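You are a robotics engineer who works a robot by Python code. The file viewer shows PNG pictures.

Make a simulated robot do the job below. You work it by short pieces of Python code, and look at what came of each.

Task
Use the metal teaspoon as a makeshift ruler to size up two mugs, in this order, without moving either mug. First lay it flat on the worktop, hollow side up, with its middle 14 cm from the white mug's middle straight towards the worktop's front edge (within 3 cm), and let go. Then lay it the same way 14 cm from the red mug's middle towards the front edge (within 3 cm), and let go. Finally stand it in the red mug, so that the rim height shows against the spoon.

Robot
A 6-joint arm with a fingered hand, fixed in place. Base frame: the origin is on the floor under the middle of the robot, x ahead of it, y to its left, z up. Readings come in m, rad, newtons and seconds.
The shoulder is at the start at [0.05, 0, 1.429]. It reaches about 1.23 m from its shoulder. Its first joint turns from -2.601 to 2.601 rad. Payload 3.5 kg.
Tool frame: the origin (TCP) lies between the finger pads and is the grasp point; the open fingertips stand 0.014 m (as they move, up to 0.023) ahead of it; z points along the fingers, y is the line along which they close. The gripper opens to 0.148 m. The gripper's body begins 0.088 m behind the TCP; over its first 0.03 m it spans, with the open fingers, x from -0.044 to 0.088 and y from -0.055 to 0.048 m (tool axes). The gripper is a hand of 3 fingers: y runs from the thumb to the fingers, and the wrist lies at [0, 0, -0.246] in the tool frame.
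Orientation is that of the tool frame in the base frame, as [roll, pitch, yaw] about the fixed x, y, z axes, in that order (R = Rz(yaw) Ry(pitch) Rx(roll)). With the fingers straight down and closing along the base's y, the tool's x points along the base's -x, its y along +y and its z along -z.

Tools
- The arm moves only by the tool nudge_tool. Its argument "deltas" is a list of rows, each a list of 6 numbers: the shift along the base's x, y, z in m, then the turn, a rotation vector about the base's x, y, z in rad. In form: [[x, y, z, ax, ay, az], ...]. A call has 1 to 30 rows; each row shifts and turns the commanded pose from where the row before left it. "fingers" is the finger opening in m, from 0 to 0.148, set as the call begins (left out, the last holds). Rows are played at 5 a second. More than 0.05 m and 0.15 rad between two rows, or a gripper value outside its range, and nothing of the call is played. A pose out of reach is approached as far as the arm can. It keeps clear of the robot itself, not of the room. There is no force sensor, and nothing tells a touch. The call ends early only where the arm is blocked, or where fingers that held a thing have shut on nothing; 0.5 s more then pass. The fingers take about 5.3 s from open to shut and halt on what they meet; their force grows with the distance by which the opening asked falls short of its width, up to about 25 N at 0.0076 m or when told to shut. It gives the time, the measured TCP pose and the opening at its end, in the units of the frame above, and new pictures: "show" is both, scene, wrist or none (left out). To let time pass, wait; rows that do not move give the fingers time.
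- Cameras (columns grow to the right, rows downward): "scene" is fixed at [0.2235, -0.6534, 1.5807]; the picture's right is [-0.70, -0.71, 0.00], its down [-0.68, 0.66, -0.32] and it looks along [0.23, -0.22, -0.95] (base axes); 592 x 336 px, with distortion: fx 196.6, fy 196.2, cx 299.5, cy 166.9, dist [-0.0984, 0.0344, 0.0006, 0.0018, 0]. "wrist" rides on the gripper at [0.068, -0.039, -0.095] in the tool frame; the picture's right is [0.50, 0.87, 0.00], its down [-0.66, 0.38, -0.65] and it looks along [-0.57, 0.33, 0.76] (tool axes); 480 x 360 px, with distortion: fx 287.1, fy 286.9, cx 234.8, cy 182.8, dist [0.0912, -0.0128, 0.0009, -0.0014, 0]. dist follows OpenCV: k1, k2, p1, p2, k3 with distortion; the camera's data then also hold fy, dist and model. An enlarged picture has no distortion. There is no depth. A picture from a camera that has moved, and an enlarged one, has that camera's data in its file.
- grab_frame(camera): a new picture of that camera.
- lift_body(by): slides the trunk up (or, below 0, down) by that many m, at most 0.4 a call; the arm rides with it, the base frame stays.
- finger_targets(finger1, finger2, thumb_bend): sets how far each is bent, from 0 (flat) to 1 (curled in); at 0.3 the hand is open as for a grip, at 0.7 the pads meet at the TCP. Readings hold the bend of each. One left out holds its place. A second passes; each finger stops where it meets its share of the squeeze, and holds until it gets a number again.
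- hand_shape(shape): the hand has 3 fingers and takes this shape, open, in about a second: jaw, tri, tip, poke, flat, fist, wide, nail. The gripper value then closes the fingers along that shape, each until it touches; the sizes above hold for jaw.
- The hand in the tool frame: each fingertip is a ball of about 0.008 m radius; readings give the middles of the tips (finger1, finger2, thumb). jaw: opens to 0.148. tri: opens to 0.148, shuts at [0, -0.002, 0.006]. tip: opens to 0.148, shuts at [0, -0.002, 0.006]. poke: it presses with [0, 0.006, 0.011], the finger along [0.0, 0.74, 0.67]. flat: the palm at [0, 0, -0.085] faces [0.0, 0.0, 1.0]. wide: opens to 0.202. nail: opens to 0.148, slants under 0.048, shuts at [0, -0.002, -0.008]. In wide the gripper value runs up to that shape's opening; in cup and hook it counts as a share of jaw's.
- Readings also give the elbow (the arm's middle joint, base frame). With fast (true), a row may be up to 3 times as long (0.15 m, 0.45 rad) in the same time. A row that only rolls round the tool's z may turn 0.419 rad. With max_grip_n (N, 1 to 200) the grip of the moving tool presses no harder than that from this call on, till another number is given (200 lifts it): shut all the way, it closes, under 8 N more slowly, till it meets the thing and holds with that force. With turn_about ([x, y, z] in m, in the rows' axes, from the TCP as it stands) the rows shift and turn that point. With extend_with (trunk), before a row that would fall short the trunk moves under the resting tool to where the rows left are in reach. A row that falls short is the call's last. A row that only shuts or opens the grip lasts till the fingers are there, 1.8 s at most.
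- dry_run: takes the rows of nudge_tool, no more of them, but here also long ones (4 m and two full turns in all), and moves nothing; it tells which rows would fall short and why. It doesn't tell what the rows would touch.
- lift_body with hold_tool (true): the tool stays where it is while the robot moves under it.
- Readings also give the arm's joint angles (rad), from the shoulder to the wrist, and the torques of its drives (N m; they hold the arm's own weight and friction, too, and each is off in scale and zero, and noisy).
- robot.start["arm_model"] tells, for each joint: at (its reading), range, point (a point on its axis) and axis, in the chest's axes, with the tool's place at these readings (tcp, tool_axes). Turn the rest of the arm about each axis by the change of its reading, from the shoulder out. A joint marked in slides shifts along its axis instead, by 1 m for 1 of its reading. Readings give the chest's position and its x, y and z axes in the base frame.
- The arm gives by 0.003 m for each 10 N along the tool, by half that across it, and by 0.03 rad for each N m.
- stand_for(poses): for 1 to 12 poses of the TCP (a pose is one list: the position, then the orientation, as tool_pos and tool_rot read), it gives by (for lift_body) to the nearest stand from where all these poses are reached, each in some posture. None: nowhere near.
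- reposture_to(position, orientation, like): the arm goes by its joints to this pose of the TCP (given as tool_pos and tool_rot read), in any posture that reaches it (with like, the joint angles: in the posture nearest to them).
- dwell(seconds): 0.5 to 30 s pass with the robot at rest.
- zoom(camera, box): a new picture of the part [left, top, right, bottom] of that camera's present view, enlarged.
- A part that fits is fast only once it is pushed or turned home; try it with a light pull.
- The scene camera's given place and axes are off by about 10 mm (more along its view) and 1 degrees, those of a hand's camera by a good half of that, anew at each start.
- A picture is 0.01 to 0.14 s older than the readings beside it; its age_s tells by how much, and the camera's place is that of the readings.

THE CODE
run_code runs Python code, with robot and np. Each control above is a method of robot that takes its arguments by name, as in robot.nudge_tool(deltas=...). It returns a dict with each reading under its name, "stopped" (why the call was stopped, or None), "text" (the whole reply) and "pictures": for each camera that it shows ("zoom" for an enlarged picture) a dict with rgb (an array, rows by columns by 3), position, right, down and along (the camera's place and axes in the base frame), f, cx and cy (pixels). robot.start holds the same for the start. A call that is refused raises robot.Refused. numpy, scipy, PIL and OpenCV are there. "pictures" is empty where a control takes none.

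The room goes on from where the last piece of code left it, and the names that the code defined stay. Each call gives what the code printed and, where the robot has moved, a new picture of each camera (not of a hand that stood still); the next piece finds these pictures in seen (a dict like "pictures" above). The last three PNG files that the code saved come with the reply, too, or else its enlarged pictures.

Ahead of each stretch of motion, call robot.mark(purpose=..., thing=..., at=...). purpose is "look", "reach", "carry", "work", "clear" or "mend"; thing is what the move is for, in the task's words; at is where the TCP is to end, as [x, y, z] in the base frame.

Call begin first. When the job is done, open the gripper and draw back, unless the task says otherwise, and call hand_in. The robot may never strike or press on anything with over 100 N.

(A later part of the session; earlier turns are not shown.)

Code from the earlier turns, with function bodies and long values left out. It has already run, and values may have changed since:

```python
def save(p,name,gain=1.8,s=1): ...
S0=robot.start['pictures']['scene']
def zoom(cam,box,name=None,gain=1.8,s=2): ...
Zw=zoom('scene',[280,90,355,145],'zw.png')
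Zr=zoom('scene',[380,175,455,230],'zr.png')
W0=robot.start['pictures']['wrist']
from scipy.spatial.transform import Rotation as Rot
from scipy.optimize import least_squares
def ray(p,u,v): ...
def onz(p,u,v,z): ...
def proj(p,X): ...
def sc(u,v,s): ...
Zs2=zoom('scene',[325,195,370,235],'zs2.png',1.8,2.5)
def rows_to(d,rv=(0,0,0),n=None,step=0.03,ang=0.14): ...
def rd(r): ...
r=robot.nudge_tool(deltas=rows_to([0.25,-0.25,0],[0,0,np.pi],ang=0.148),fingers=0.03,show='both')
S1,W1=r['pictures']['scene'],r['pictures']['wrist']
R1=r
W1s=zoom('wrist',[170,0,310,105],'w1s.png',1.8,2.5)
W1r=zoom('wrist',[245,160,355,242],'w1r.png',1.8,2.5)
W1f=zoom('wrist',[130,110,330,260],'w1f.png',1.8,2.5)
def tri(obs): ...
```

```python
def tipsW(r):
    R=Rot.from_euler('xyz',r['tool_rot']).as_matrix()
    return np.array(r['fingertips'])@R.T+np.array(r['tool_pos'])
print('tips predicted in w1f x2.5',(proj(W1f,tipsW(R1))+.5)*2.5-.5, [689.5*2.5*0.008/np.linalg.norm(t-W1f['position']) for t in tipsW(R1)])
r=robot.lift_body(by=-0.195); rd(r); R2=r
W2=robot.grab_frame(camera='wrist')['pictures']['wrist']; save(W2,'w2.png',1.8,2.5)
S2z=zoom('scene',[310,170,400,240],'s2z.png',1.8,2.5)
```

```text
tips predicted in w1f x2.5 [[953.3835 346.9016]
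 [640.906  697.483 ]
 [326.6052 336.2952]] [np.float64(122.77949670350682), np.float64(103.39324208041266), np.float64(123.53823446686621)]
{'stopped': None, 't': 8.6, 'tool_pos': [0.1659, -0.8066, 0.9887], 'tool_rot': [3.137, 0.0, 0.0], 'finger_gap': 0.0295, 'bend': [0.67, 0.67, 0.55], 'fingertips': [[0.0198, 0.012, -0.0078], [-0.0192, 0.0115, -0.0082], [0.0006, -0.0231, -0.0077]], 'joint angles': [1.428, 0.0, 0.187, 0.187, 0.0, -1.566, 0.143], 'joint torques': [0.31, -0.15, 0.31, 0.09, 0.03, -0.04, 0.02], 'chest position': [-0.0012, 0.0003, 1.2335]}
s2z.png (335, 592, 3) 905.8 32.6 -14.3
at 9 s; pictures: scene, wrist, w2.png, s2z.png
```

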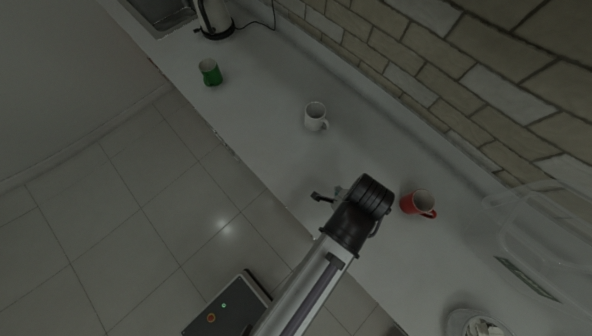

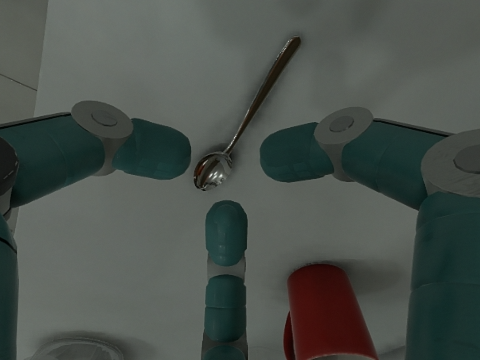

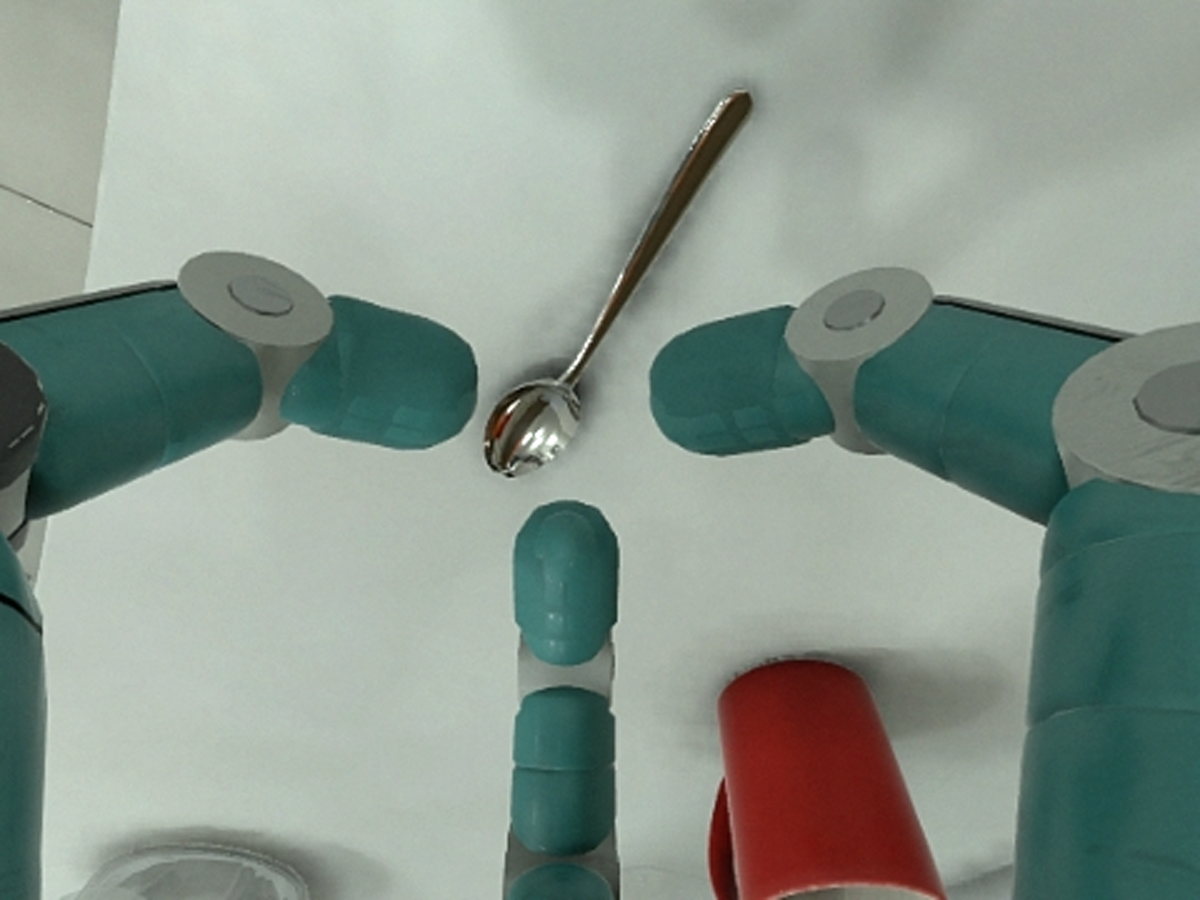

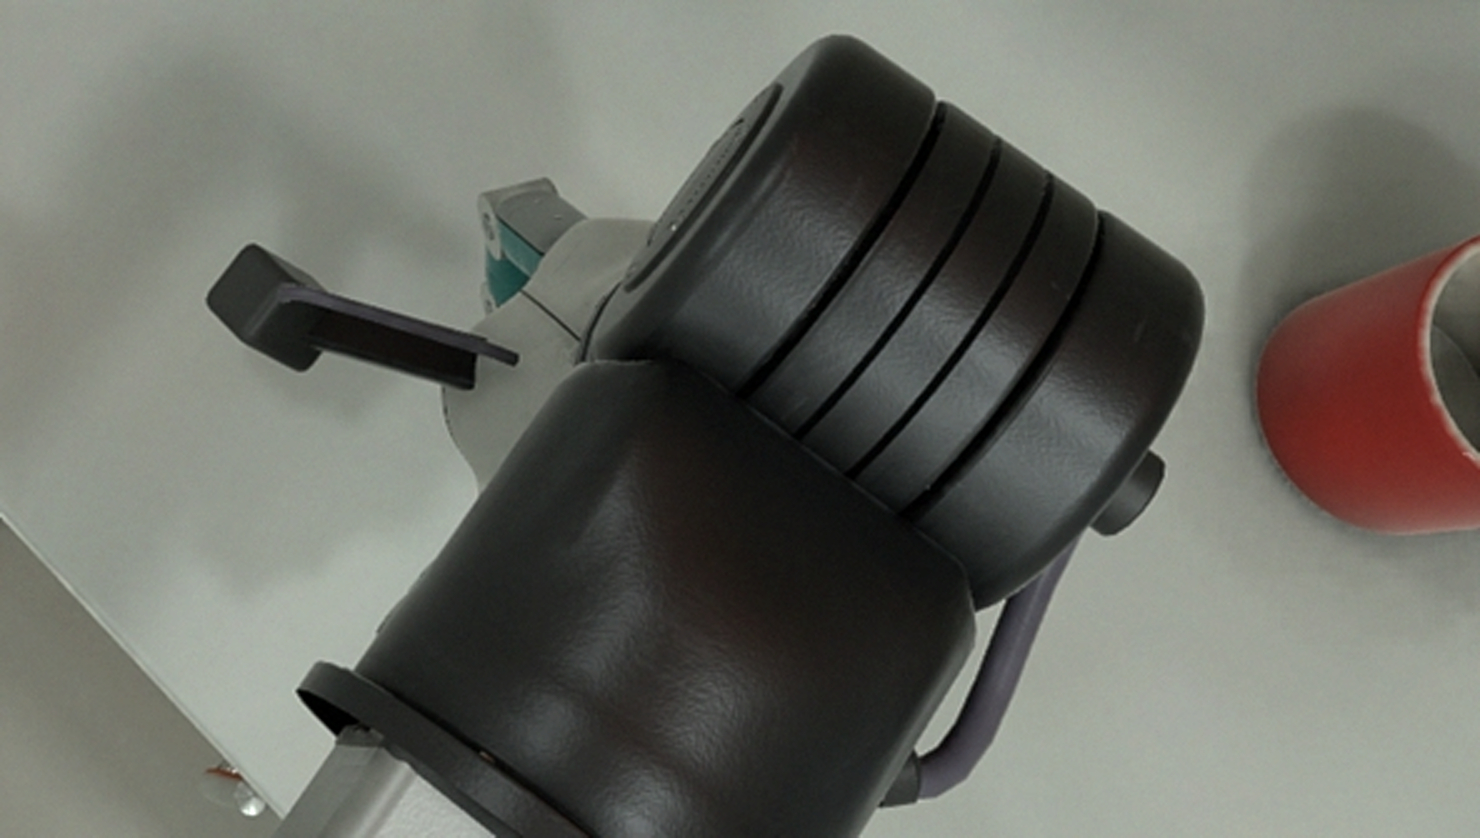

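```python
W2b=zoom('wrist',[165,120,275,202],'w2b.png',1.8,2.5)
W2h=zoom('wrist',[220,25,340,115],'w2h.png',1.8,2.5)
W2r=zoom('wrist',[255,250,400,359],'w2r.png',1.8,2.5)
```

```text
w2b.png (358, 480, 3) 1258.1 303.9 274.1
w2h.png (358, 480, 3) 1164.3 59.4 627.4
w2r.png (358, 480, 3) 974.5 -66.0 -221.5
at 9 s; pictures: w2b.png, w2h.png, w2r.png
```

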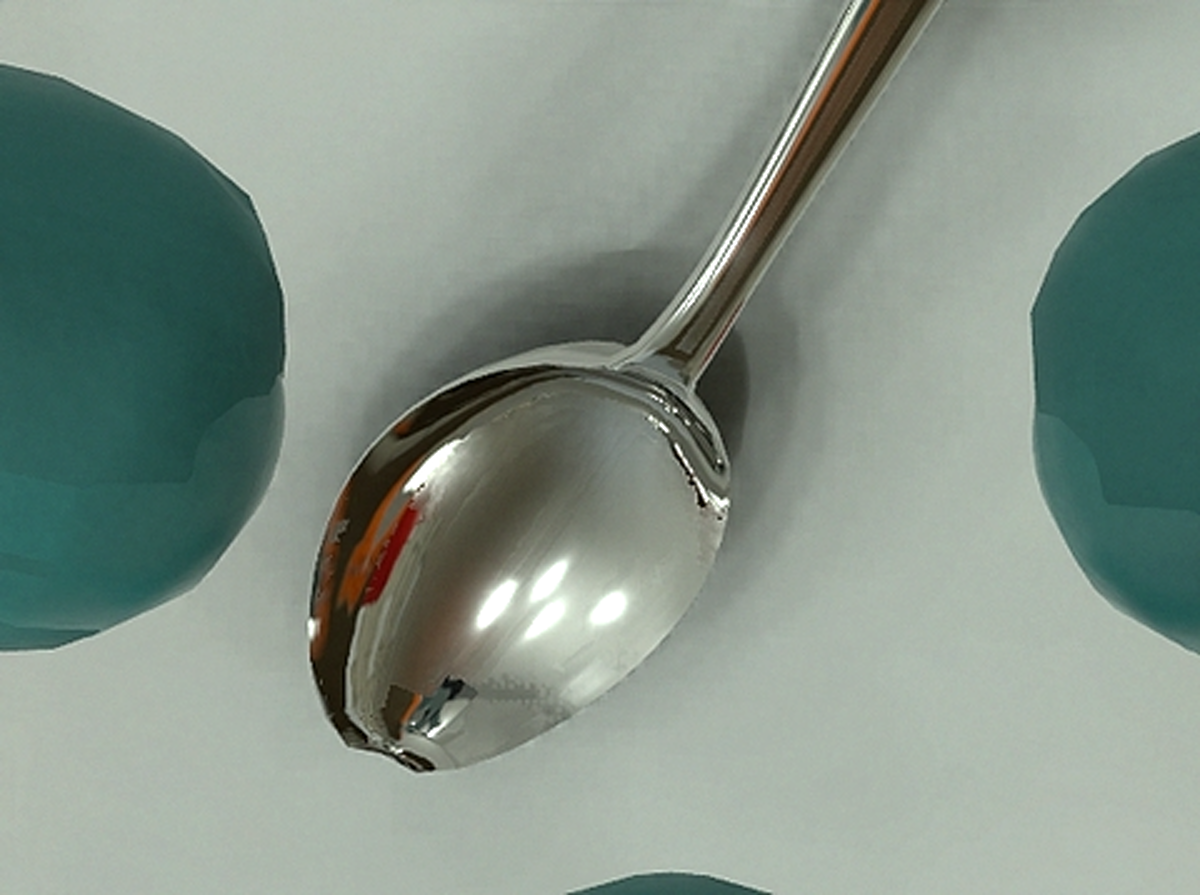

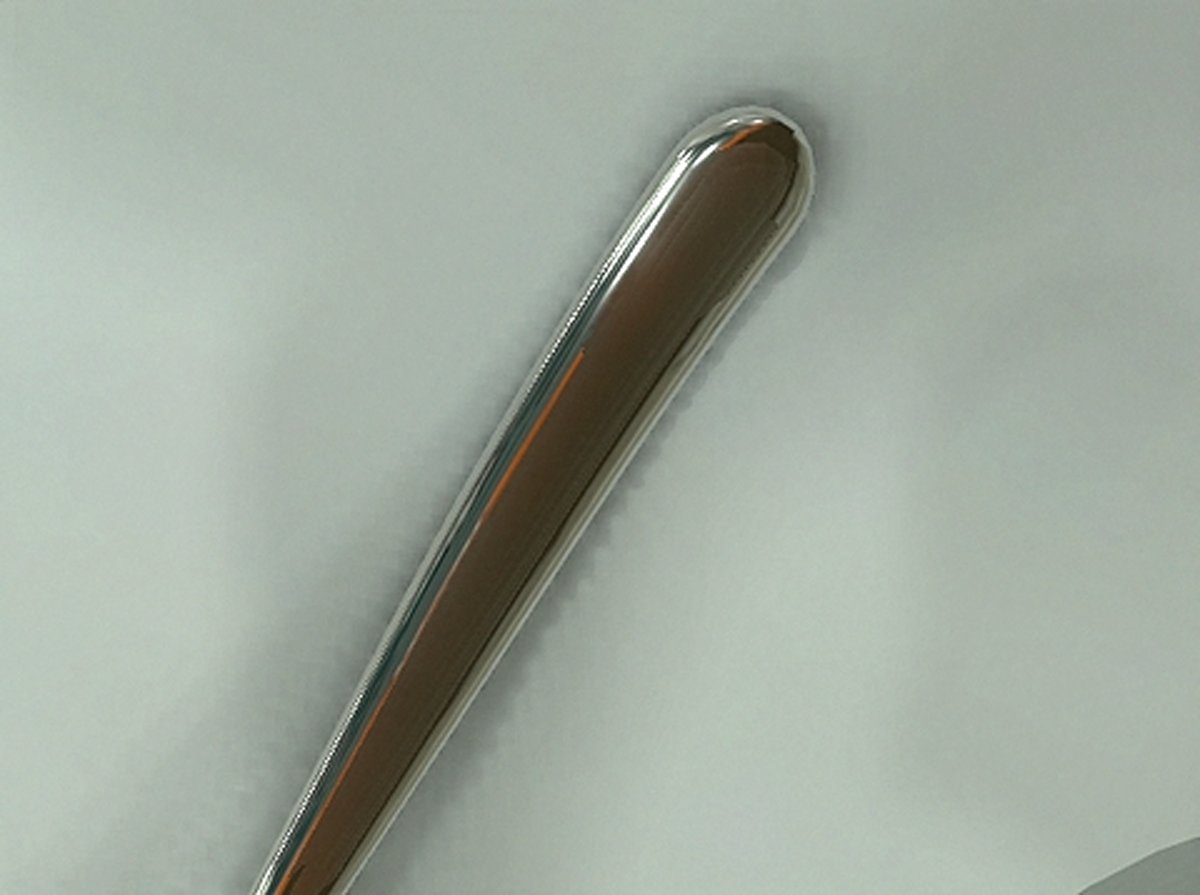

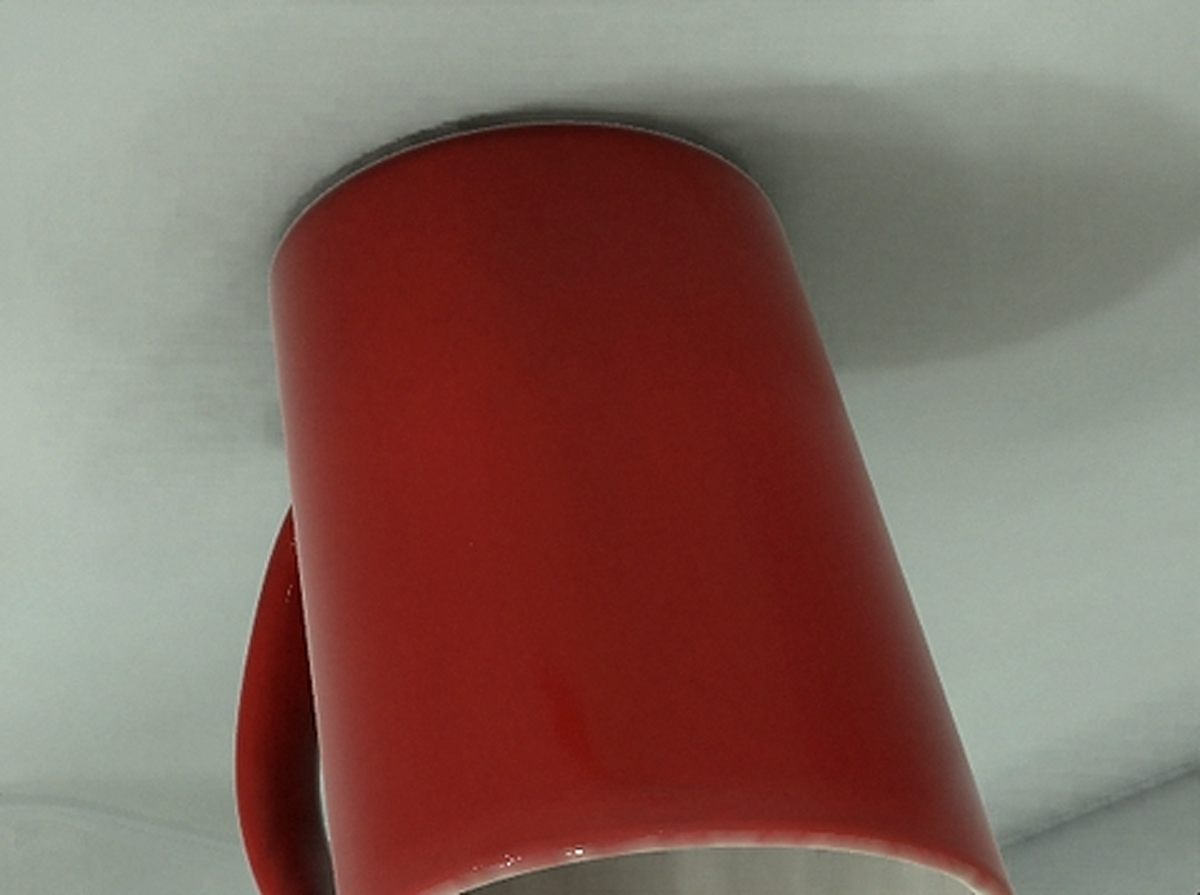

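```python
def corr(p,c):
    q=dict(p); B=np.stack([p['right'],p['down'],p['along']],1)
    q['position']=np.array(p['position'])+B@c[:3]
    B2=B@Rot.from_rotvec(c[3:]).as_matrix()
    q['right'],q['down'],q['along']=B2.T
    return q
def isS(p): return np.allclose(p['position'],S0['position'])
def ob(p,u,v,s=2.5):
    o,r=ray(p,*sc(u,v,s)); B=np.stack([p['right'],p['down'],p['along']],1)
    return (isS(p),o,B,np.linalg.solve(B,r))
def rr(o,cs,cw):
    c,Rm=cs if o[0] else cw
    return o[1]+o[2]@c[:3], o[2]@Rm@o[3]
for nm,p,l in (('S',S0,[(733,677),(602,530),(499,403),(452,665),(352,522),(177,660),(883,838)]),('W0',W0,[(610,5),(455,315),(357,498),(697,432),(567,577),(893,526),(742,643)]),('W1',W1,[(204,202)])):
    print(nm,[onz(p,*sc(u,v,2.5),0)[:2] for u,v in l])
PTS={'tip':([ob(Zs2,1015,706),ob(W1s,378,775),ob(W2b,382,760)],.0015,None),
 'nL':([ob(Zs2,805,523),ob(W1s,500,518),ob(W2b,633,345)],.002,None),
 'nR':([ob(Zs2,822,493),ob(W1s,538,538),ob(W2b,697,388)],.002,None),
 'end':([ob(Zs2,405,124),ob(W2h,787,115)],.002,None),
 'm1':([ob(Zr,742,387,2),ob(W1r,503,716)],.0015,None),
 'm2':([ob(Zr,714,422,2),ob(W1r,430,685)],.0015,None),
 'led':([ob(S0,560,763),ob(W0,772,305)],.003,None),
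 'btn':([ob(S0,527,794),ob(W0,820,333)],.003,None),
 'f1':([ob(S0,733,677),ob(W0,610,5),ob(W1,204,202)],.003,0),
 'f2':([ob(S0,602,530),ob(W0,455,315)],.003,0),
 'f3':([ob(S0,499,403),ob(W0,357,498)],.003,0),
 'f4':([ob(S0,452,665),ob(W0,697,432)],.003,0),
 'f5':([ob(S0,352,522),ob(W0,567,577)],.003,0),
 'f6':([ob(S0,177,660),ob(W0,742,643)],.003,0)}
EDGE=[ob(S0,*a) for a in[(440,222),(667,468),(800,610),(945,760)]]+[ob(S2z,3,518),ob(S2z,280,815)]+[ob(W0,*a) for a in[(213,10),(153,290),(95,540)]]+[ob(W1,*a) for a in[(315,5),(254,226),(180,480),(66,818)]]+[ob(W2,*a) for a in[(121,5),(93,228)]]
RRIM=[ob(Zr,*a,2) for a in[(625,164),(700,184),(765,241),(800,335),(778,410),(690,454),(600,425),(540,358),(513,275),(545,198)]]+[ob(W1r,*a) for a in[(349,645),(380,742),(470,795),(600,814),(760,782),(880,695),(919,595),(880,510),(770,456),(660,445),(520,473),(410,537)]]+[ob(W2r,*a) for a in[(450,872),(600,838),(740,825),(900,838)]]
RBASE=[ob(Zr,*a,2) for a in[(355,320),(372,388),(415,443),(470,469),(370,272)]]+[ob(W2r,*a) for a in[(285,232),(350,176),(450,136),(560,123),(680,140),(750,178)]]
WRIM=[ob(Zw,*a,2) for a in[(565,149),(650,178),(692,260),(660,326),(570,366),(480,333),(440,258),(470,185)]]
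WBASE=[ob(Zw,*a,2) for a in[(437,430),(470,479),(540,505),(600,490)]]
TIPS=[(R1,0,[ob(W1f,*a) for a in[(777,232),(778,310),(790,350),(815,385),(850,410),(795,185),(840,145),(895,425)]]),
      (R1,1,[ob(W1f,*a) for a in[(582,538),(540,543),(497,560),(458,618),(450,680),(620,541),(655,553),(696,615),(703,670)]]),
      (R1,2,[ob(W1f,*a) for a in[(367,235),(365,300),(350,340),(318,382),(240,414),(350,178),(315,143)]])]
def tri2(obs,cs,cw):
    A=np.zeros((3,3));b=np.zeros(3)
    for o_ in obs:
        o,r=rr(o_,cs,cw);M=np.eye(3)-np.outer(r,r);A+=M;b+=M@o
    return np.linalg.solve(A,b)
def mk(c): return (c,Rot.from_rotvec(c[3:]).as_matrix())
def solve(wt=1.0,extra=None,verbose=True):
    names=list(PTS)
    z6=mk(np.zeros(6))
    x0=np.r_[np.zeros(12),[.91,-.69,0],[.03,-.98,1.02,.037,.035],[.47,-.98,1.0,.038],[.009,0,0],np.concatenate([tri2(PTS[n][0],z6,z6) for n in names])]
    def f(x):
        cs,cw=mk(x[:6]),mk(x[6:12]); zt,ea,eb=x[12:15]; rx,ry,rz,r1,r2=x[15:20]; wx,wy,wz,wr=x[20:24]; tr,to,tz=x[24:27]
        res=list(x[:6]/[.007,.007,.012,.012,.012,.012])+list(x[6:12]/[.004,.004,.006,.007,.007,.007])
        for i,n in enumerate(names):
            X=x[27+3*i:30+3*i]; obs,sg,zz=PTS[n]
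            for o_ in obs:
                o,r=rr(o_,cs,cw); d=X-o; res+=list(np.cross(d/np.linalg.norm(d),r)/sg)
            if zz is not None: res.append((X[2]-zz)/.003)
        for o_ in EDGE:
            o,r=rr(o_,cs,cw); n=np.cross([1,eb,0],np.array([0,ea,zt-.001])-o); res.append(r@n/np.linalg.norm(n)/.003)
        for L,(cx,cy,cz,R_),sg in((RRIM,(rx,ry,rz,r1),.001),(RBASE,(rx,ry,zt+.003,r2),.001),(WRIM,(wx,wy,wz,wr),.001),(WBASE,(wx,wy,zt+.004,wr-.001),.002)):
            for o_ in L:
                o,r=rr(o_,cs,cw); X=o+r*(cz-o[2])/r[2]; res.append((np.hypot(X[0]-cx,X[1]-cy)-R_)*abs(r[2])/sg)
        for R_,k,L in TIPS:
            t=np.array(R_['fingertips'][k]); dr=np.array([[.866,.5,0],[-.866,.5,0],[0,-1,0]][k])
            X=Rot.from_euler('xyz',R_['tool_rot']).apply(t+dr*to+[0,0,tz])+R_['tool_pos']
            for o_ in L:
                o,r=rr(o_,cs,cw); res.append(wt*(np.linalg.norm(np.cross(X-o,r))-tr)/.0006)
        res+=[(tr-.009)/.002,to/.0015,tz/.0015]
        if extra: res+=extra(x)
        return np.array(res)
    s=least_squares(f,x0,x_scale=.01,loss='soft_l1',f_scale=2); x=s.x
    sd=np.sqrt(np.diag(np.linalg.inv(s.jac.T@s.jac)))
    print('cost',s.cost,len(s.fun)); print('scene',x[:6],'\nwrist',x[6:12],sd[6:12]); print('top',x[12:15],sd[12:15],'\nred',x[15:20],sd[15:18],'\nwhite',x[20:24],sd[20:22],'tip',x[24:27])
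    P={n:x[27+3*i:30+3*i] for i,n in enumerate(names)}
    for i,n in enumerate(names):
        if n[0] not in 'flbm': print(n,P[n],sd[27+3*i:30+3*i])
    return x,P
x,P=solve(0.001); x,P=solve(1)
```

```text
S [array([ 0.0616, -0.426 ]), array([ 0.6629, -0.4235]), array([ 1.2611, -0.4328]), array([0.6702, 0.1778]), array([1.2741, 0.1867]), array([1.2806, 0.7961]), array([-0.5287, -0.4302])]
W0 [array([ 0.0136, -0.457 ]), array([ 0.6107, -0.4565]), array([ 1.1996, -0.4617]), array([0.6125, 0.1383]), array([1.2068, 0.129 ]), array([0.6154, 0.7424]), array([1.2076, 0.7287])]
W1 [array([-0.5444, -0.4415])]
cost 308.66374625586315 205
scene [ 0.0019 -0.0176  0.001  -0.0178  0.0286 -0.0166] 
wrist [ 0.0044  0.0022  0.0077  0.0028  0.003  -0.0093] [0.0021 0.0034 0.0053 0.0037 0.0041 0.0054]
top [ 0.8774 -0.6992  0.0043] [0.0056 0.0007 0.0067] 
red [-0.0036 -1.0308  0.9725  0.0393  0.0368] [0.0039 0.0015 0.0055] 
white [ 0.4766 -1.0093  0.9712  0.0385] [0.0039 0.0039] tip [0.009 0.    0.   ]
tip [ 0.0707 -0.8325  0.8925] [0.0034 0.001  0.0056]
nL [ 0.1158 -0.83    0.8932] [0.0035 0.0013 0.0061]
nR [ 0.1168 -0.835   0.8962] [0.0034 0.0013 0.006 ]
end [ 0.2078 -0.8313  0.8868] [0.0036 0.0056 0.019 ]
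cost 313.06493294275583 205
scene [ 0.0035 -0.017  -0.0015 -0.0163  0.0282 -0.0146] 
wrist [ 0.0042  0.0041  0.0076  0.0026  0.0018 -0.0081] [0.0004 0.0011 0.003  0.0034 0.0032 0.0043]
top [ 0.8787 -0.6992  0.0027] [0.0032 0.0006 0.0054] 
red [-0.0055 -1.031   0.9738  0.0394  0.0367] [0.0028 0.0015 0.003 ] 
white [ 0.4755 -1.0109  0.9724  0.0386] [0.0028 0.0034] tip [0.0092 0.0009 0.0002]
tip [ 0.0693 -0.8327  0.8939] [0.0023 0.0008 0.0031]
nL [ 0.1144 -0.8303  0.8946] [0.0023 0.0011 0.0037]
nR [ 0.1154 -0.8353  0.8976] [0.0023 0.0011 0.0037]
end [ 0.2065 -0.8315  0.889 ] [0.0025 0.0053 0.0178]
at 9 s; pictures: none, as the robot has not moved
```

```python
PTS['f1']=([ob(S0,733,677),ob(W0,610,5)],.003,0)
PTS['f7']=([ob(S0,883,838),ob(W1,204,202)],.003,0)
x,P=solve(0.001); x,P=solve(1)
```

```text
cost 16.5156524477653 209
scene [ 0.0143 -0.0101 -0.0127 -0.0042  0.016  -0.0071] 
wrist [ 0.004   0.0016  0.009  -0.0105 -0.0021 -0.0089] [0.002  0.0035 0.0053 0.0031 0.0045 0.0053]
top [ 0.8776 -0.6988 -0.0009] [0.0056 0.0007 0.0069] 
red [-0.011  -1.0328  0.9731  0.0397  0.0375] [0.0039 0.0015 0.0056] 
white [ 0.4766 -1.0187  0.9719  0.0395] [0.0041 0.0037] tip [0.009 0.    0.   ]
tip [ 0.0636 -0.8339  0.8892] [0.0032 0.0009 0.0056]
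nL [ 0.1087 -0.8319  0.8875] [0.0033 0.0012 0.006 ]
nR [ 0.1099 -0.837   0.8908] [0.0033 0.0012 0.006 ]
end [ 0.203  -0.8357  0.8731] [0.0035 0.0044 0.015 ]
cost 19.710310476704677 209
scene [ 0.0144 -0.0112 -0.0145 -0.0042  0.0162 -0.0062] 
wrist [ 0.0047  0.0026  0.0076 -0.0106 -0.0031 -0.0085] [0.0004 0.001  0.0032 0.0027 0.0034 0.0042]
top [ 0.8791 -0.6989 -0.0019] [0.0032 0.0007 0.0056] 
red [-0.011  -1.0331  0.9747  0.0397  0.0374] [0.0028 0.0014 0.003 ] 
white [ 0.4768 -1.0197  0.9734  0.0395] [0.0031 0.0032] tip [0.0092 0.001  0.0002]
tip [ 0.0638 -0.8342  0.8908] [0.0021 0.0008 0.003 ]
nL [ 0.1089 -0.8323  0.8891] [0.0022 0.001  0.0035]
nR [ 0.1101 -0.8374  0.8924] [0.0022 0.001  0.0035]
end [ 0.2032 -0.8362  0.8749] [0.0024 0.0042 0.0138]
at 9 s; pictures: none, as the robot has not moved
```

```python
CS,CW=x[:6].copy(),x[6:12].copy(); ZT=x[12]
def C(p): return corr(p,CS if isS(p) else CW)
e=onz(C(W2h),*sc(787,115,2.5),ZT+.002); print('end',e, onz(C(Zs2),*sc(405,124,2.5),ZT+.002))
def onplane(p,u,v,X0,n):
    o,r=ray(p,u,v); return o+r*((X0-o)@n)/(r@n)
d=e-P['tip']; n=np.cross(d,[0,0,1]); n/=np.linalg.norm(n); print('yaw',np.arctan2(d[1],d[0]))
for p,(a,b) in [(W2h,((680,143),(805,215))),(W2h,((570,313),(680,375))),(W2h,((450,515),(545,570))),(W2h,((345,715),(432,762))),(W2h,((275,845),(345,890))),(W2b,((850,0),(920,40))),(W2b,((745,195),(795,225))),(W2b,((680,295),(735,325)))]:
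    m=onplane(C(p),*sc(*(np.add(a,b)/2),2.5),e,n)
    A=onz(C(p),*sc(*a,2.5),m[2]);B=onz(C(p),*sc(*b,2.5),m[2])
    print(m,'w',abs((A-B)@n).round(4))
```

```text
end [ 0.204  -0.8343  0.8811] [ 0.2036 -0.835   0.8811]
yaw -0.0005574338694703135
[ 0.1996 -0.8343  0.8808] w 0.0095
[ 0.1873 -0.8343  0.8796] w 0.0087
[ 0.1723 -0.8343  0.8808] w 0.0079
[ 0.1582 -0.8343  0.8853] w 0.0072
[ 0.1477 -0.8342  0.8871] w 0.0063
[ 0.1413 -0.8342  0.8896] w 0.0057
[ 0.1259 -0.8342  0.8925] w 0.0042
[ 0.1172 -0.8342  0.8936] w 0.0046
at 9 s; pictures: none, as the robot has not moved
```

```python
robot.mark(purpose='reach',thing='metal teaspoon',at=[0.153,-0.839,0.88])
r=robot.nudge_tool(deltas=rows_to([-0.013,-0.0327,0],step=0.02)); rd(r)
r=robot.lift_body(by=0.887-r['tool_pos'][2]); rd(r); R3=r
W3=robot.grab_frame(camera='wrist')['pictures']['wrist']; save(W3,'w3.png',1.8,2.5)
W3b=zoom('wrist',[100,160,280,295],'w3b.png',1.8,2.5)
W3h=zoom('wrist',[210,40,390,175],'w3h.png',1.8,2.5)
```

```text
{'stopped': None, 't': 9.6, 'tool_pos': [0.1523, -0.8395, 0.9876], 'tool_rot': [3.139, -0.001, 0.0], 'finger_gap': 0.0295, 'bend': [0.67, 0.67, 0.55], 'fingertips': [[0.0198, 0.012, -0.0078], [-0.0192, 0.0115, -0.0082], [0.0006, -0.0231, -0.0077]], 'joint angles': [1.449, 0.0, 0.202, 0.202, 0.0, -1.567, 0.122], 'joint torques': [0.21, -0.11, -0.61, -0.44, -0.01, 0.06, 0.0], 'chest position': [-0.0003, -0.0006, 1.2326]}
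{'stopped': None, 't': 11.3, 'tool_pos': [0.1535, -0.839, 0.8883], 'tool_rot': [3.137, 0.0, 0.0], 'finger_gap': 0.0295, 'bend': [0.67, 0.67, 0.55], 'fingertips': [[0.0198, 0.012, -0.0078], [-0.0192, 0.0115, -0.0082], [0.0006, -0.0231, -0.0077]], 'joint angles': [1.449, 0.0, 0.202, 0.202, 0.0, -1.566, 0.122], 'joint torques': [0.14, -0.13, 0.03, -0.11, 0.03, -0.04, 0.02], 'chest position': [0.0001, 0.0003, 1.1335]}
w3b.png (358, 480, 3) 772.1 356.7 61.1
w3h.png (358, 480, 3) 777.6 67.8 379.2
at 11 s; pictures: scene, wrist, w3.png, w3b.png, w3h.png
```

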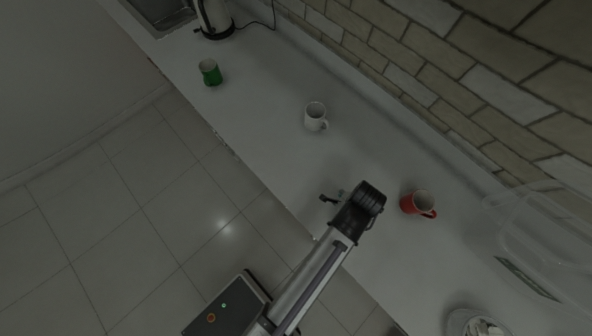

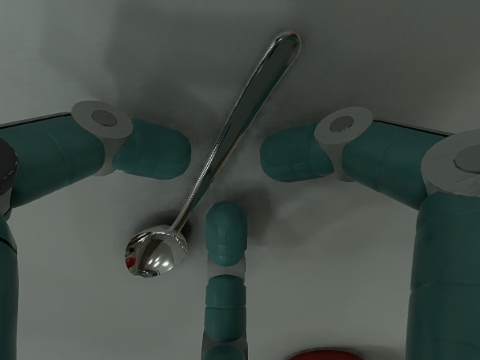

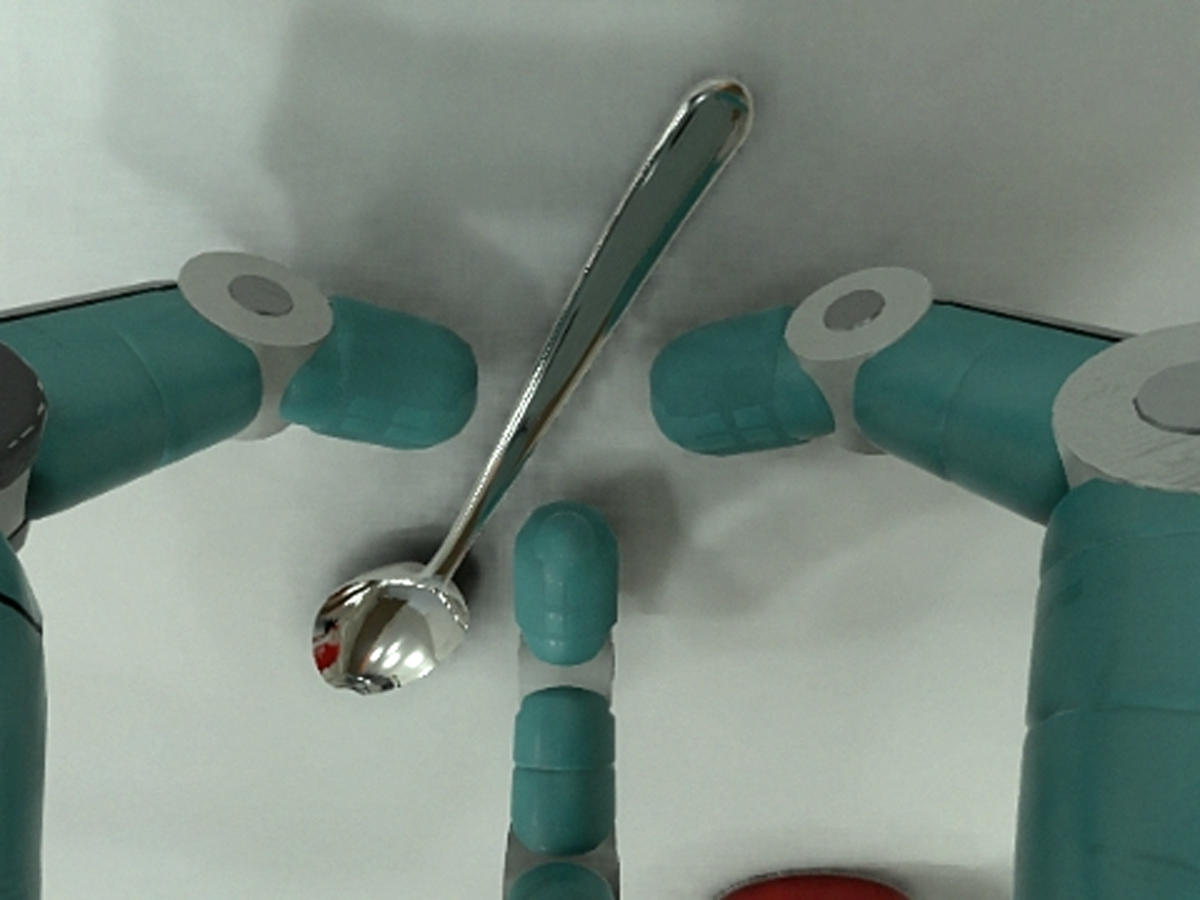

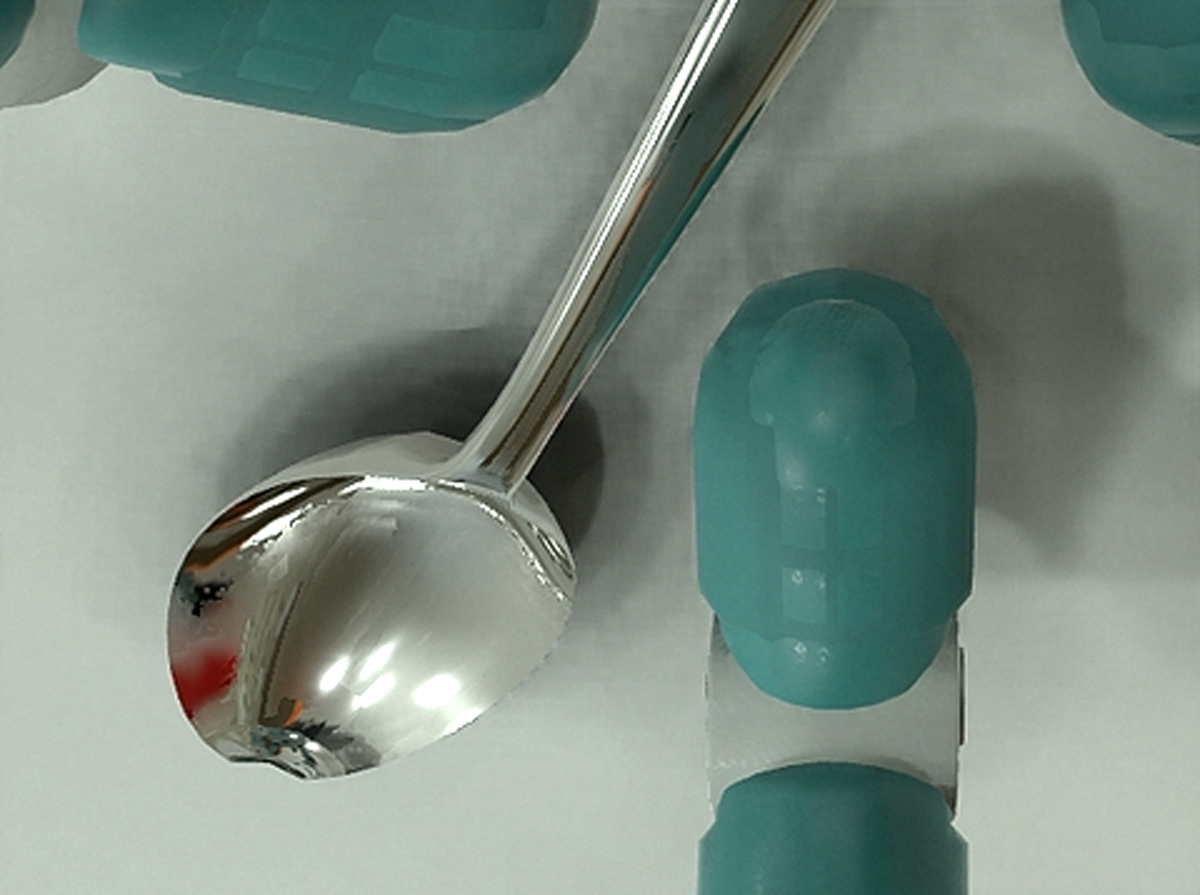

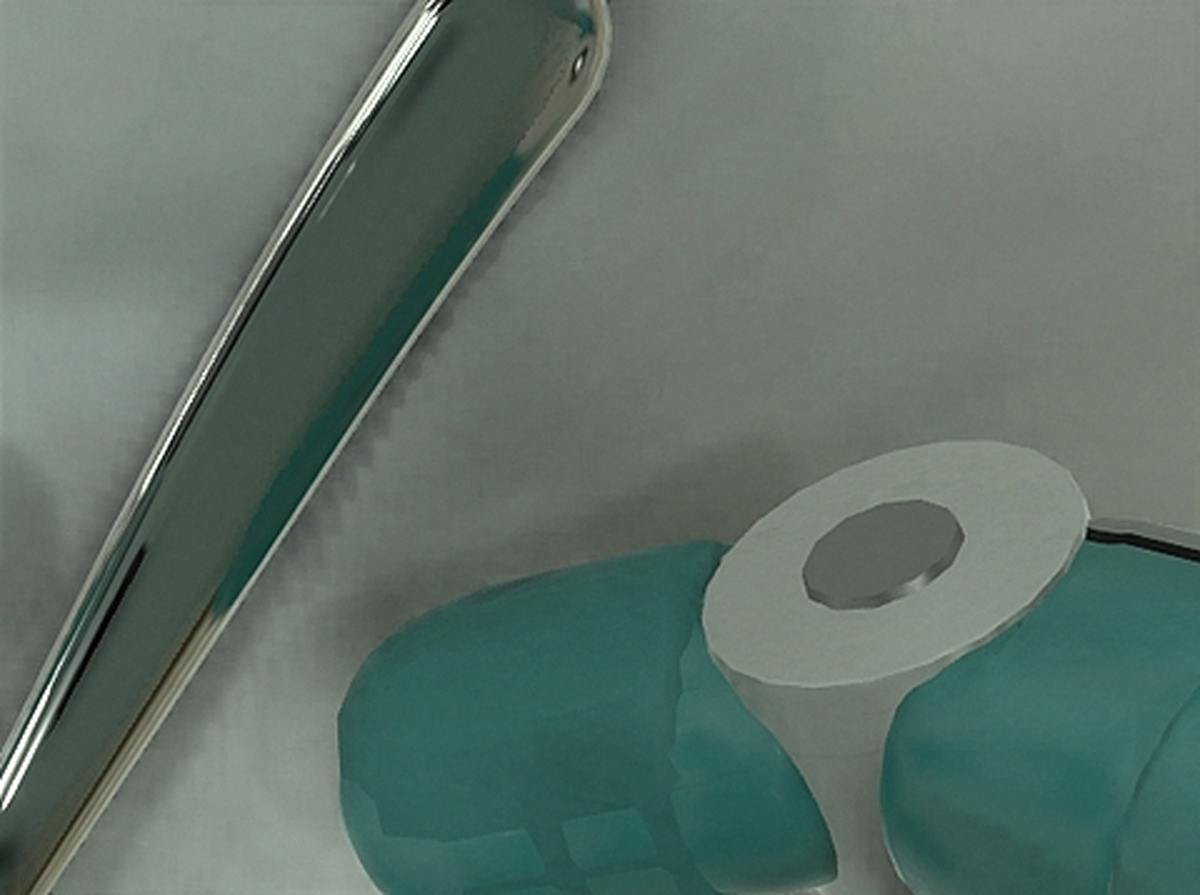

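```python
W3e=zoom('wrist',[220,15,340,105],'w3e.png',1.8,2.5)
PTS['tip'][0].append(ob(W3b,270,770)); PTS['nR'][0].append(ob(W3b,515,492)); PTS['nL'][0].append(ob(W3b,448,462))
PTS['end'][0].append(ob(W3,738,81))
RBASE+= [ob(W3,*a) for a in[(740,888),(810,874),(880,884)]]
x,P=solve(1)
CS,CW=x[:6].copy(),x[6:12].copy(); ZT=x[12]
e=P['end'];d=e-P['tip']; n=np.cross(d,[0,0,1]); n/=np.linalg.norm(n); print('yaw',np.arctan2(d[1],d[0]))
for p,(a,b) in [(W3h,((400,30),(568,130))),(W3h,((305,175),(463,275))),(W3h,((185,385),(325,465))),(W3h,((60,635),(170,700))),(W3b,((700,0),(795,55))),(W3b,((600,205),(672,245))),(W3b,((522,358),(580,392)))]:
    m=onplane(C(p),*sc(*(np.add(a,b)/2),2.5),e,n)
    A=onz(C(p),*sc(*a,2.5),m[2]);B=onz(C(p),*sc(*b,2.5),m[2])
    print(m,'w',abs((A-B)@n).round(4))
```

```text
w3e.png (358, 480, 3) 1165.0 59.4 666.4
cost 22.626204353927104 224
scene [ 0.0141 -0.0123 -0.0148 -0.0047  0.0167 -0.0043] 
wrist [ 0.0048  0.0026  0.007  -0.0113 -0.0039 -0.0068] [0.0004 0.001  0.0027 0.0019 0.003  0.0039]
top [ 0.8804 -0.6988 -0.0036] [0.0027 0.0006 0.0052] 
red [-0.0109 -1.0326  0.9756  0.0397  0.0376] [0.0025 0.0013 0.0026] 
white [ 0.4766 -1.0198  0.9747  0.0395] [0.0028 0.003 ] tip [0.0092 0.0011 0.0001]
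tip [ 0.0645 -0.8339  0.8922] [0.0018 0.0006 0.0025]
nL [ 0.1105 -0.8317  0.8927] [0.0018 0.0007 0.0026]
nR [ 0.1106 -0.837   0.8935] [0.0018 0.0007 0.0025]
end [ 0.2036 -0.8353  0.8779] [0.0022 0.0039 0.013 ]
yaw -0.010203505680957967
[ 0.1969 -0.8353  0.8781] w 0.01
[ 0.1883 -0.8352  0.8776] w 0.0101
[ 0.1757 -0.8351  0.8785] w 0.0093
[ 0.1601 -0.8349  0.8824] w 0.0078
[ 0.1491 -0.8348  0.8849] w 0.007
[ 0.1343 -0.8346  0.8892] w 0.0055
[ 0.1222 -0.8345  0.8926] w 0.0047
at 11 s; pictures: w3e.png
```

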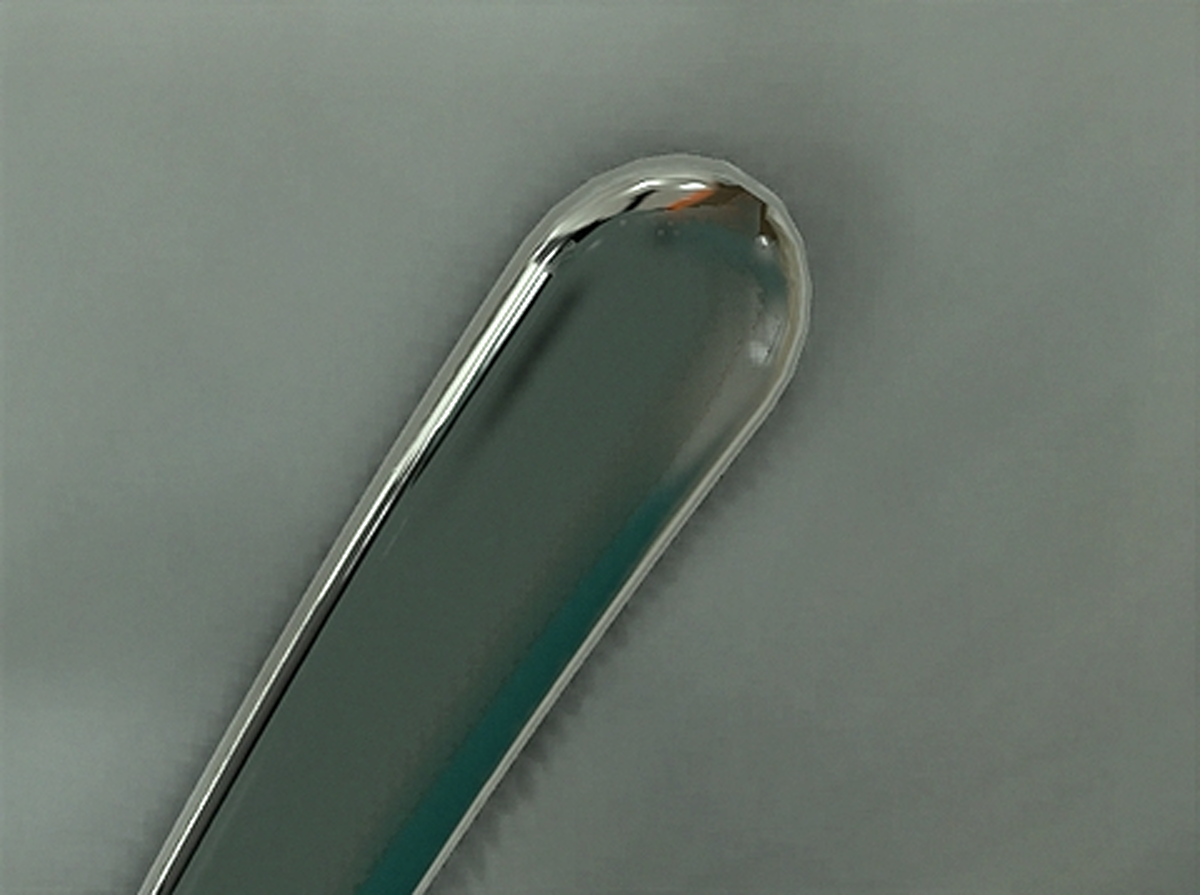

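```python
r=robot.lift_body(by=-0.008); rd(r); R4=r
W4=robot.grab_frame(camera='wrist')['pictures']['wrist']; save(W4,'w4.png',1.8,2.5)
W4b=zoom('wrist',[100,160,280,295],'w4b.png',1.8,2.5)
```

```text
{'stopped': None, 't': 12.0, 'tool_pos': [0.1537, -0.8391, 0.8788], 'tool_rot': [3.137, -0.001, 0.0], 'finger_gap': 0.03, 'bend': [0.67, 0.67, 0.55], 'fingertips': [[0.0183, 0.0125, -0.008], [-0.0193, 0.0115, -0.0085], [0.0006, -0.0231, -0.0077]], 'joint angles': [1.449, 0.0, 0.202, 0.202, 0.0, -1.566, 0.122], 'joint torques': [1.3, -0.14, 1.28, 0.63, -0.08, -0.05, 0.0], 'chest position': [-0.0011, 0.001, 1.1244]}
w4b.png (358, 480, 3) 772.1 356.7 61.1
at 12 s; pictures: scene, wrist, w4.png, w4b.png
```

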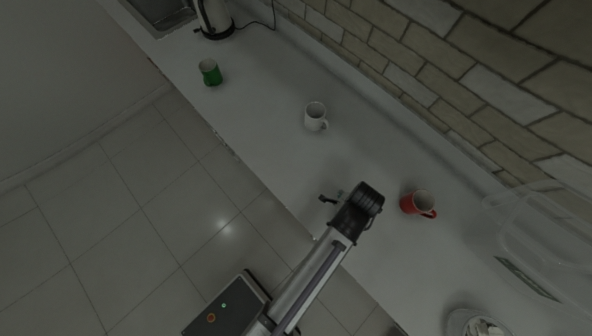

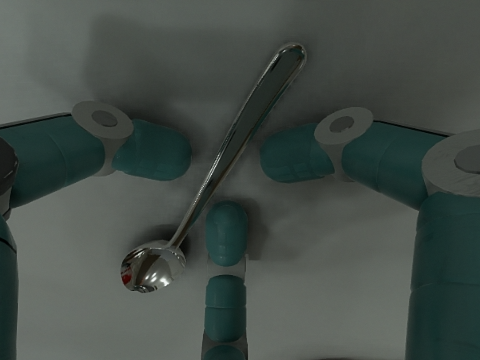

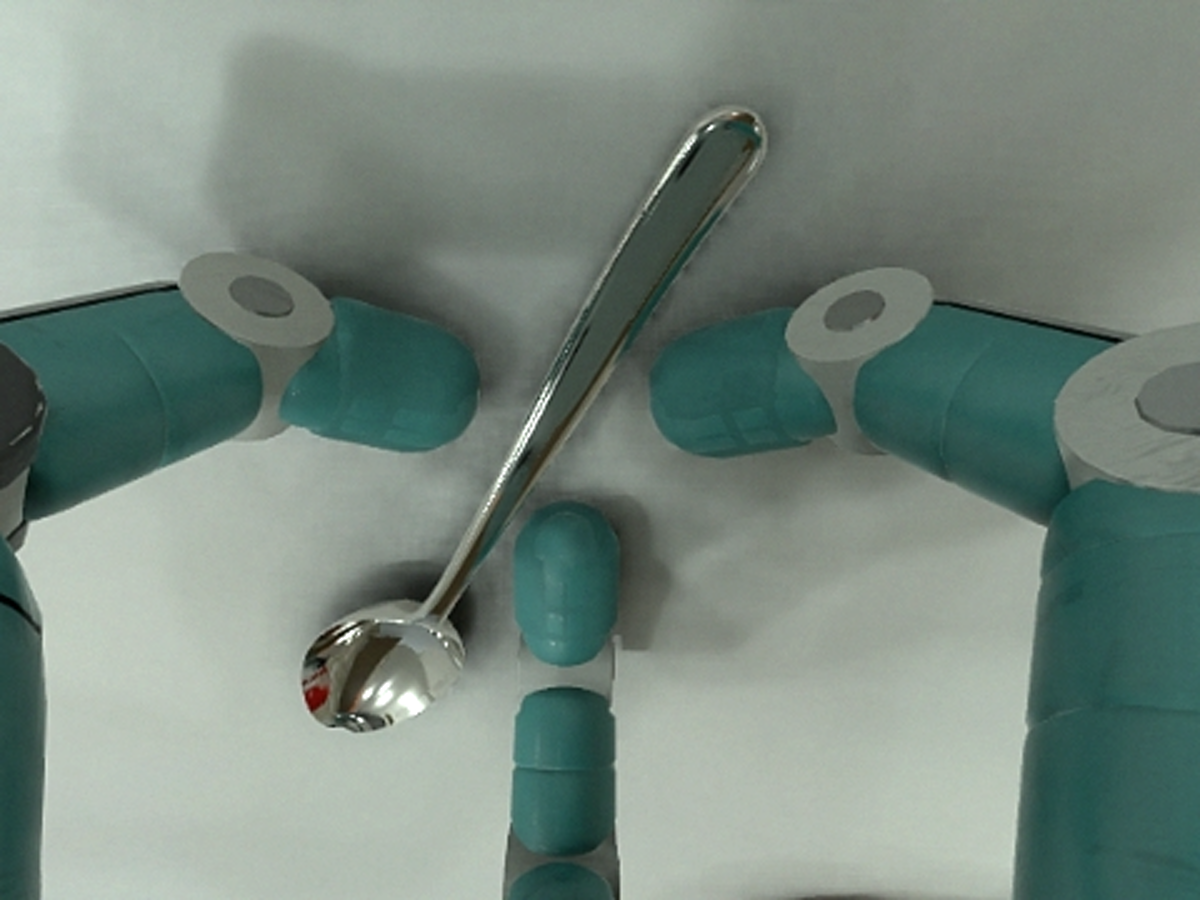

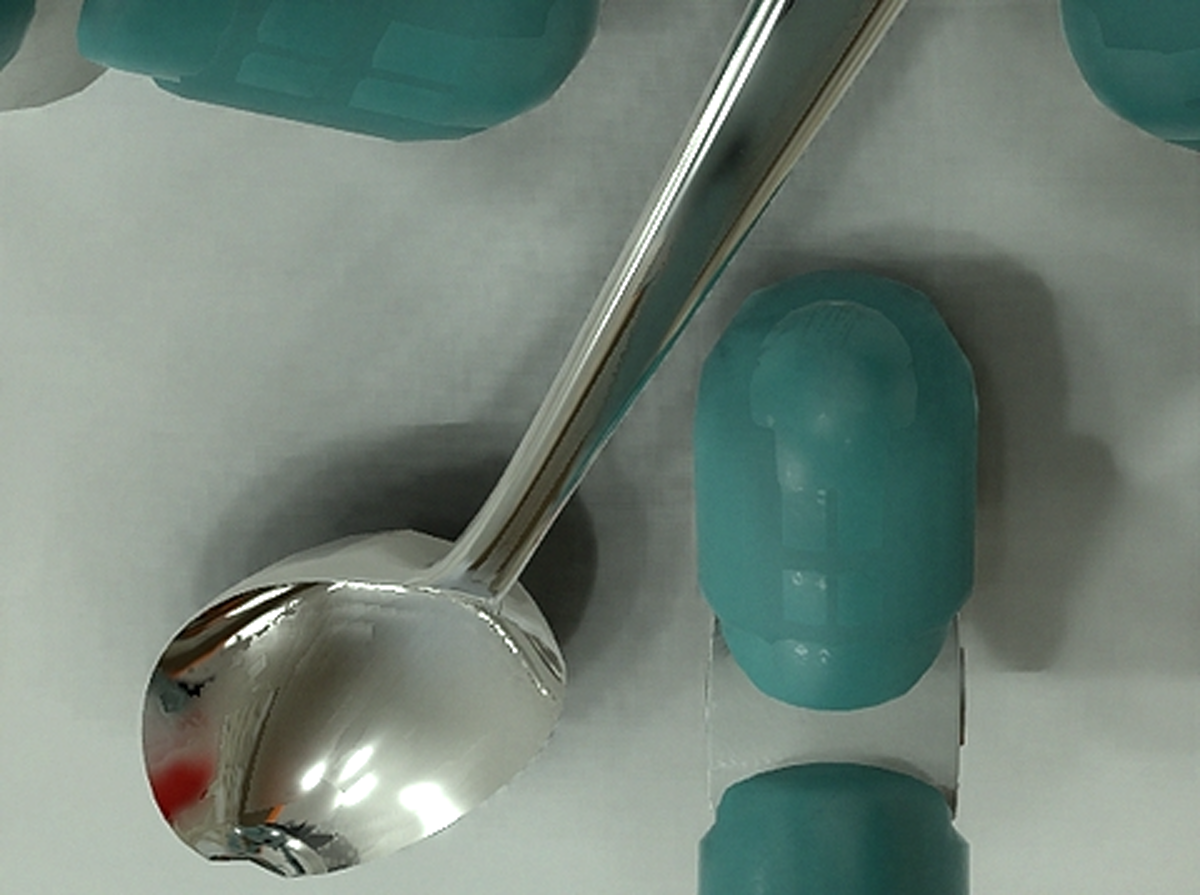

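```python
r=robot.nudge_tool(deltas=[[0]*6],fingers=0.0,max_grip_n=5,show='wrist'); rd(r); R5=r
W5=r['pictures']['wrist']; save(W5,'w5.png',1.8,2.5)
```

```text
{'stopped': None, 't': 13.7, 'tool_pos': [0.1525, -0.8396, 0.8794], 'tool_rot': [3.137, -0.001, 0.0], 'finger_gap': 0.0098, 'bend': [0.74, 0.74, 0.6], 'fingertips': [[0.0075, 0.0044, -0.0104], [-0.0072, 0.0059, -0.0097], [-0.0003, -0.0133, -0.0094]], 'joint angles': [1.449, 0.0, 0.202, 0.202, 0.0, -1.566, 0.122], 'joint torques': [-0.03, -0.11, 0.1, -0.1, 0.01, 0.0, 0.02], 'chest position': [-0.001, 0.0005, 1.1247]}
at 14 s; pictures: scene, wrist, w5.png
```

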